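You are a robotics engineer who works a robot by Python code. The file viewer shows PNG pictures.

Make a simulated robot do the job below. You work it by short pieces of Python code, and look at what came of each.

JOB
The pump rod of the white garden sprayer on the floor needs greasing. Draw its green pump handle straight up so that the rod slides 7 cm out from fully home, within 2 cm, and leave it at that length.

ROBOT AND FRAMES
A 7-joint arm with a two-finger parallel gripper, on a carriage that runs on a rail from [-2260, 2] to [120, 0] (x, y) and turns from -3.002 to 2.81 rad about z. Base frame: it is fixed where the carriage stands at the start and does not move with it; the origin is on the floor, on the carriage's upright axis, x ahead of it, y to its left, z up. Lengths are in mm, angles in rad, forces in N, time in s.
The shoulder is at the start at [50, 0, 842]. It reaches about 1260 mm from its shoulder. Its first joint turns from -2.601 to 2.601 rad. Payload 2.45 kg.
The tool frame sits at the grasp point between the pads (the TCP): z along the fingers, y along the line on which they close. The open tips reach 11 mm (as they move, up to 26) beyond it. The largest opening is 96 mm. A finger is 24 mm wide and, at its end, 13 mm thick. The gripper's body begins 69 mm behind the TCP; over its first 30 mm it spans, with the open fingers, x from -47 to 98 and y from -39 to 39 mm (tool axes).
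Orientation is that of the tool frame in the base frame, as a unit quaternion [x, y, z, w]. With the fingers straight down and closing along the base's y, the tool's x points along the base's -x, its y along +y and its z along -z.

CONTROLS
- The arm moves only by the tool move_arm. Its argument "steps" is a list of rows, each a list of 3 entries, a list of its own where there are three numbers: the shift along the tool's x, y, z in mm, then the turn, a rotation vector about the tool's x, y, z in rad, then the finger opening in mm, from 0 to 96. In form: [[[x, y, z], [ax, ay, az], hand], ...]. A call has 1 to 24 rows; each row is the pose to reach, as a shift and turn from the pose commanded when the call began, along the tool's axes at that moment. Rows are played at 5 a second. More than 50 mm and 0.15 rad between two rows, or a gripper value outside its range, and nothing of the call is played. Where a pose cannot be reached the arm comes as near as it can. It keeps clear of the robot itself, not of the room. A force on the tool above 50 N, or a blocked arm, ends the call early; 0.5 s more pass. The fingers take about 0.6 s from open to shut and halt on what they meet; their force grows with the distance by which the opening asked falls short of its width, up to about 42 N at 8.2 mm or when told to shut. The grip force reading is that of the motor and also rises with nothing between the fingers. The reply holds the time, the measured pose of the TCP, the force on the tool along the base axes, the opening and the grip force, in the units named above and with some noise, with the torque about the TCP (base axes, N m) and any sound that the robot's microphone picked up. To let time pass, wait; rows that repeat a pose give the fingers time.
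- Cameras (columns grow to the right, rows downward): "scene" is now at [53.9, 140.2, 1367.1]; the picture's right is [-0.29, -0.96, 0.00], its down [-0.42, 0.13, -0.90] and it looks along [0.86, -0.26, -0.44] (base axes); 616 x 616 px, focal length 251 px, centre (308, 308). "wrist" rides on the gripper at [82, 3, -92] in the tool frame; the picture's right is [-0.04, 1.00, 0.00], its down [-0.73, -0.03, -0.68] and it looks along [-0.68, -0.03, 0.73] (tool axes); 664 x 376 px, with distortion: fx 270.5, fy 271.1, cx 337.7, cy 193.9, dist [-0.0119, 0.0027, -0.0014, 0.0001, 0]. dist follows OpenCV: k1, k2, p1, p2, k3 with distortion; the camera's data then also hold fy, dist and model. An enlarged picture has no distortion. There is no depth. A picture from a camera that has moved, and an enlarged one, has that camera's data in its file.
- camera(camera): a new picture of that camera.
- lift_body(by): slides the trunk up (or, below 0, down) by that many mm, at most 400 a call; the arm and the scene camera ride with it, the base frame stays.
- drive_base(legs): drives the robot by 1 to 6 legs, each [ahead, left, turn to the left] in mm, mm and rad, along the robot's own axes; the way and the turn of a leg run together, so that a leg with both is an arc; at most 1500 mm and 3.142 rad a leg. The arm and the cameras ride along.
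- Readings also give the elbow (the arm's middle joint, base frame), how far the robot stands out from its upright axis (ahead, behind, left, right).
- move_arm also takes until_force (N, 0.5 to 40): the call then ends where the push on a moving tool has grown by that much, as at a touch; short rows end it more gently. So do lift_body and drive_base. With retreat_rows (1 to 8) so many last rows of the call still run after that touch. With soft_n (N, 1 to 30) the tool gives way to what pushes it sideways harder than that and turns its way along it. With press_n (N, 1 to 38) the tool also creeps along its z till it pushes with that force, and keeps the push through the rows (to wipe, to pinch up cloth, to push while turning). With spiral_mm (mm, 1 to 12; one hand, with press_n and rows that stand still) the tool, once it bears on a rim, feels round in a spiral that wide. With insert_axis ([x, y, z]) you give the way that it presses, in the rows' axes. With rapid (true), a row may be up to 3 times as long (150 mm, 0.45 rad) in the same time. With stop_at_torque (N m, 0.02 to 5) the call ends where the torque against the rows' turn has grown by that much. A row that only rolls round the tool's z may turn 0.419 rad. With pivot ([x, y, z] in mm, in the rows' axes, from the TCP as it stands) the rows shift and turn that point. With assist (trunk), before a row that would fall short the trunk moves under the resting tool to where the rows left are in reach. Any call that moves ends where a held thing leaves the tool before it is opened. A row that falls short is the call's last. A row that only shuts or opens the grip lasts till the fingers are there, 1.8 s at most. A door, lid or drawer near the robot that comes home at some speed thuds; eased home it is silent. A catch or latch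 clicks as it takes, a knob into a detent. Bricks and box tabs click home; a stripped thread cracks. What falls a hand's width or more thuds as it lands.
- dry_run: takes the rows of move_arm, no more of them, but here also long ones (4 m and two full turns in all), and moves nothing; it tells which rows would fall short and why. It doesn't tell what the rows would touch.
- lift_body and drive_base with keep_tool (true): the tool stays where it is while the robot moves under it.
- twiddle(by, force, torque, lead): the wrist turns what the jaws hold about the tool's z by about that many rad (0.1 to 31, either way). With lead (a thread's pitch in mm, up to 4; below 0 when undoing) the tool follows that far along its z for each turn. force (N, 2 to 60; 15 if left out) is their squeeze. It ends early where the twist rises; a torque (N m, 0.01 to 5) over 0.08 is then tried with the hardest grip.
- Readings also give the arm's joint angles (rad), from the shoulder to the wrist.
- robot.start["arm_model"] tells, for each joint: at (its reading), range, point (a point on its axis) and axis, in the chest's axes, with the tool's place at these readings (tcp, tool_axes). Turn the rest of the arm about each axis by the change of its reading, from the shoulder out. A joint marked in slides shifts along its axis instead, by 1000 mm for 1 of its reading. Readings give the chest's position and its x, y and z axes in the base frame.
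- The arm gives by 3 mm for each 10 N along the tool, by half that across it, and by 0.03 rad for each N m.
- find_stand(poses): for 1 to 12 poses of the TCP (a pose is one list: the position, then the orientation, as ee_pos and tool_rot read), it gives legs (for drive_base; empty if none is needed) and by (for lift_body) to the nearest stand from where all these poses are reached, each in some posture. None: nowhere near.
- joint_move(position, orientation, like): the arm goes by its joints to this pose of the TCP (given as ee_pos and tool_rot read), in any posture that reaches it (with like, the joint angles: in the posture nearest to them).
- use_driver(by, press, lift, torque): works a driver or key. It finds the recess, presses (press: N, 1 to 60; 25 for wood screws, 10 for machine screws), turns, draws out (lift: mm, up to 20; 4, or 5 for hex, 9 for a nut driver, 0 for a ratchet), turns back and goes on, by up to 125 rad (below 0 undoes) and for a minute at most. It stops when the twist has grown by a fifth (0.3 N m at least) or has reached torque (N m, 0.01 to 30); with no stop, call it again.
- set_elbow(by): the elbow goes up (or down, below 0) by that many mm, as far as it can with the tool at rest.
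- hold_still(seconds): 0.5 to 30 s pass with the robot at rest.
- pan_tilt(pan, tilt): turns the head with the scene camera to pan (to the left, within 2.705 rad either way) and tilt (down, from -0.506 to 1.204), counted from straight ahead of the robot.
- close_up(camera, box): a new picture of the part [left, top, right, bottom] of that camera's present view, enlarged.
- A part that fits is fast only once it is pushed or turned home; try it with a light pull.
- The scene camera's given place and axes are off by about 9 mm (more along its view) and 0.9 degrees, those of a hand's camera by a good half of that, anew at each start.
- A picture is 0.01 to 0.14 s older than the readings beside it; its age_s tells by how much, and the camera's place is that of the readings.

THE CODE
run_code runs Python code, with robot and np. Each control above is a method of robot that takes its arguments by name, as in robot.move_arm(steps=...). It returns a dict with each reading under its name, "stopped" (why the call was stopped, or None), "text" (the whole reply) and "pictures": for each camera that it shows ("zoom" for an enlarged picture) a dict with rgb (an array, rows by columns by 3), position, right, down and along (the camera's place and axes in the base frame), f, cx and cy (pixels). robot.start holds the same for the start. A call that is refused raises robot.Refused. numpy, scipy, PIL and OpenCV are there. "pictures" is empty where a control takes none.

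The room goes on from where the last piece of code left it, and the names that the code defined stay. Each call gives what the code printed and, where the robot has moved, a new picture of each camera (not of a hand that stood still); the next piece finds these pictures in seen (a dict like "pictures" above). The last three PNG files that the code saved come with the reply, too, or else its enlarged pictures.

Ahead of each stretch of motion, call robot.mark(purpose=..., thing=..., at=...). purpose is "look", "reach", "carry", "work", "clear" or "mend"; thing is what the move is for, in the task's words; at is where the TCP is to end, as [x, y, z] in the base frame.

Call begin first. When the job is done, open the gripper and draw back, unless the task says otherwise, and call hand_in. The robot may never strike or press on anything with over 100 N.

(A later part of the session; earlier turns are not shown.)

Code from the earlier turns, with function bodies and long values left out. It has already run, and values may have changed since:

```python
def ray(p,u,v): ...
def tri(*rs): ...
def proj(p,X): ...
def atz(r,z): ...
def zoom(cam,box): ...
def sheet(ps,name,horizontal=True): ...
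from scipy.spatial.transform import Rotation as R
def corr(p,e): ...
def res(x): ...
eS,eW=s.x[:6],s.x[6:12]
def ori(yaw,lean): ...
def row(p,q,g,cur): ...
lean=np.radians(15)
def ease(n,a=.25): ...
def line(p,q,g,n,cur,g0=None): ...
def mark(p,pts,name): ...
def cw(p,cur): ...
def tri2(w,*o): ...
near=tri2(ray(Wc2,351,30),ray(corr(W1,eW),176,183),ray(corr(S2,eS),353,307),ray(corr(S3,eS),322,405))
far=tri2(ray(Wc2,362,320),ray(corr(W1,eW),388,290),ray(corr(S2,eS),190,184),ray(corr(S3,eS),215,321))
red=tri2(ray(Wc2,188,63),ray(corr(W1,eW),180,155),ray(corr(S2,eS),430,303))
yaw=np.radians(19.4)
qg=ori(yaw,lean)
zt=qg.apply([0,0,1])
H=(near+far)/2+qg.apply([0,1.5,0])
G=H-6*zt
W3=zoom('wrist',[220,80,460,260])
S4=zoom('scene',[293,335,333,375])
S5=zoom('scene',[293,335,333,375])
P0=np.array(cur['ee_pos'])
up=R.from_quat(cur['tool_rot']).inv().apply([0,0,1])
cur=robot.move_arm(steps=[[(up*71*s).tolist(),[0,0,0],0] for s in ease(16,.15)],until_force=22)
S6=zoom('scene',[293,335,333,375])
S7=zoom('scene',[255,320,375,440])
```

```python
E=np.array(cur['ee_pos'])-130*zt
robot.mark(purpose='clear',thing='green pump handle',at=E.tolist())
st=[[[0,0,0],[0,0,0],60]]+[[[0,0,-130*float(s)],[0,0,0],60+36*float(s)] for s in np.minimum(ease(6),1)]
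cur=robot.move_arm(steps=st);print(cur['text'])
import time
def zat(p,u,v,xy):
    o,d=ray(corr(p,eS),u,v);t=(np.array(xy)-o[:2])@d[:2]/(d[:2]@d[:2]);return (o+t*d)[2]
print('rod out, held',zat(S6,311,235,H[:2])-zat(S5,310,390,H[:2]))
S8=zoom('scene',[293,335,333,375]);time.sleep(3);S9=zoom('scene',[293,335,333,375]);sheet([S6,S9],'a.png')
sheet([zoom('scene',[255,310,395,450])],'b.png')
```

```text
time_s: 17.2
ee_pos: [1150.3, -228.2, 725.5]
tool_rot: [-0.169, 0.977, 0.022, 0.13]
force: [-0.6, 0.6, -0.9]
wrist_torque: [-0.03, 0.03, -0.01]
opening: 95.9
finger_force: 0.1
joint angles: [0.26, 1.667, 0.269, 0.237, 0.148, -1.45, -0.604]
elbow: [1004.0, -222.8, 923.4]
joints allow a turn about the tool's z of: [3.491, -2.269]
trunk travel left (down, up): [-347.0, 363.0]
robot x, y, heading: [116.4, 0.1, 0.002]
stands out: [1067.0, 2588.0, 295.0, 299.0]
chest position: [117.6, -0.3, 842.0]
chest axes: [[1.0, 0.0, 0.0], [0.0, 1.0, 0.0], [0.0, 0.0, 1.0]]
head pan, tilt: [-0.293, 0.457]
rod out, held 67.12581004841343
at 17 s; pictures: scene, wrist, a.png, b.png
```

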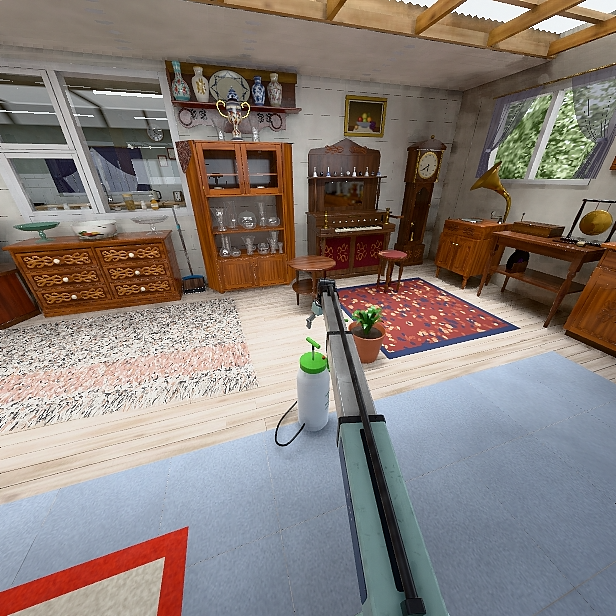

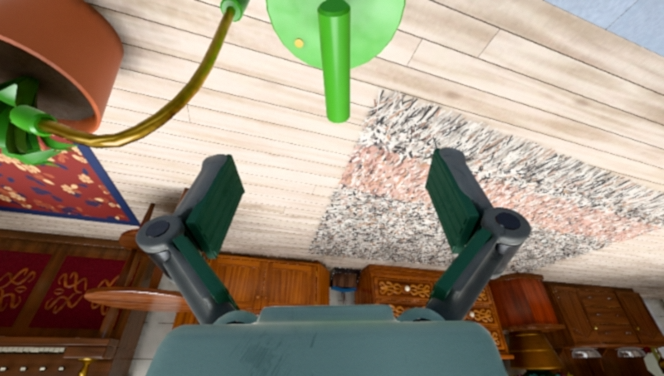

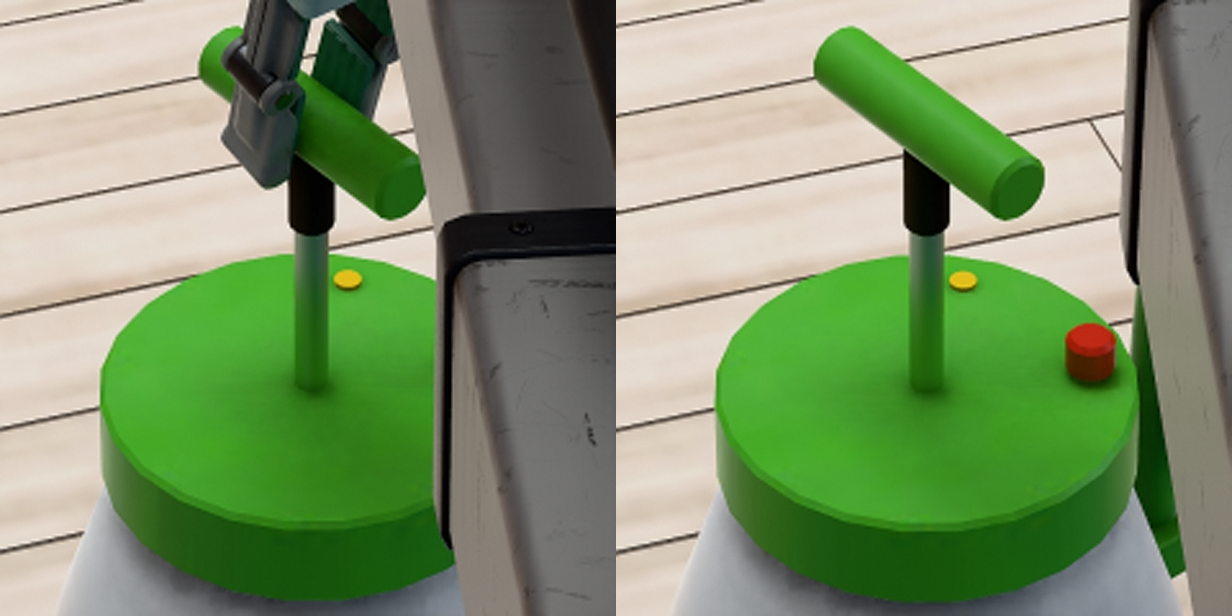

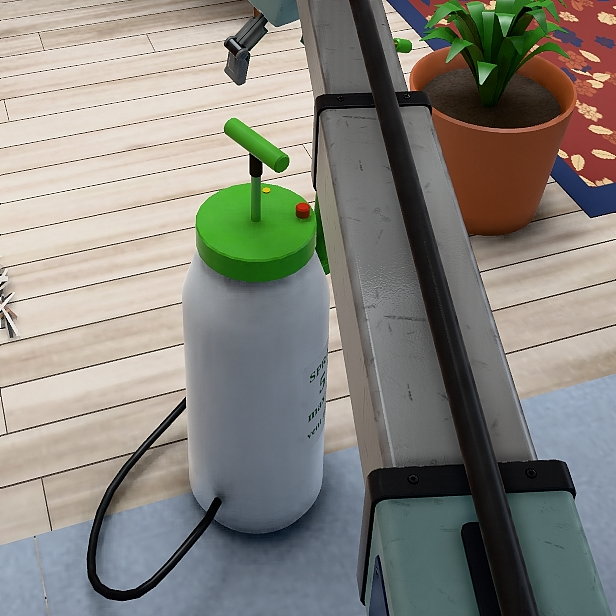

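Request:
hand_in()

```text
Handed in.
```

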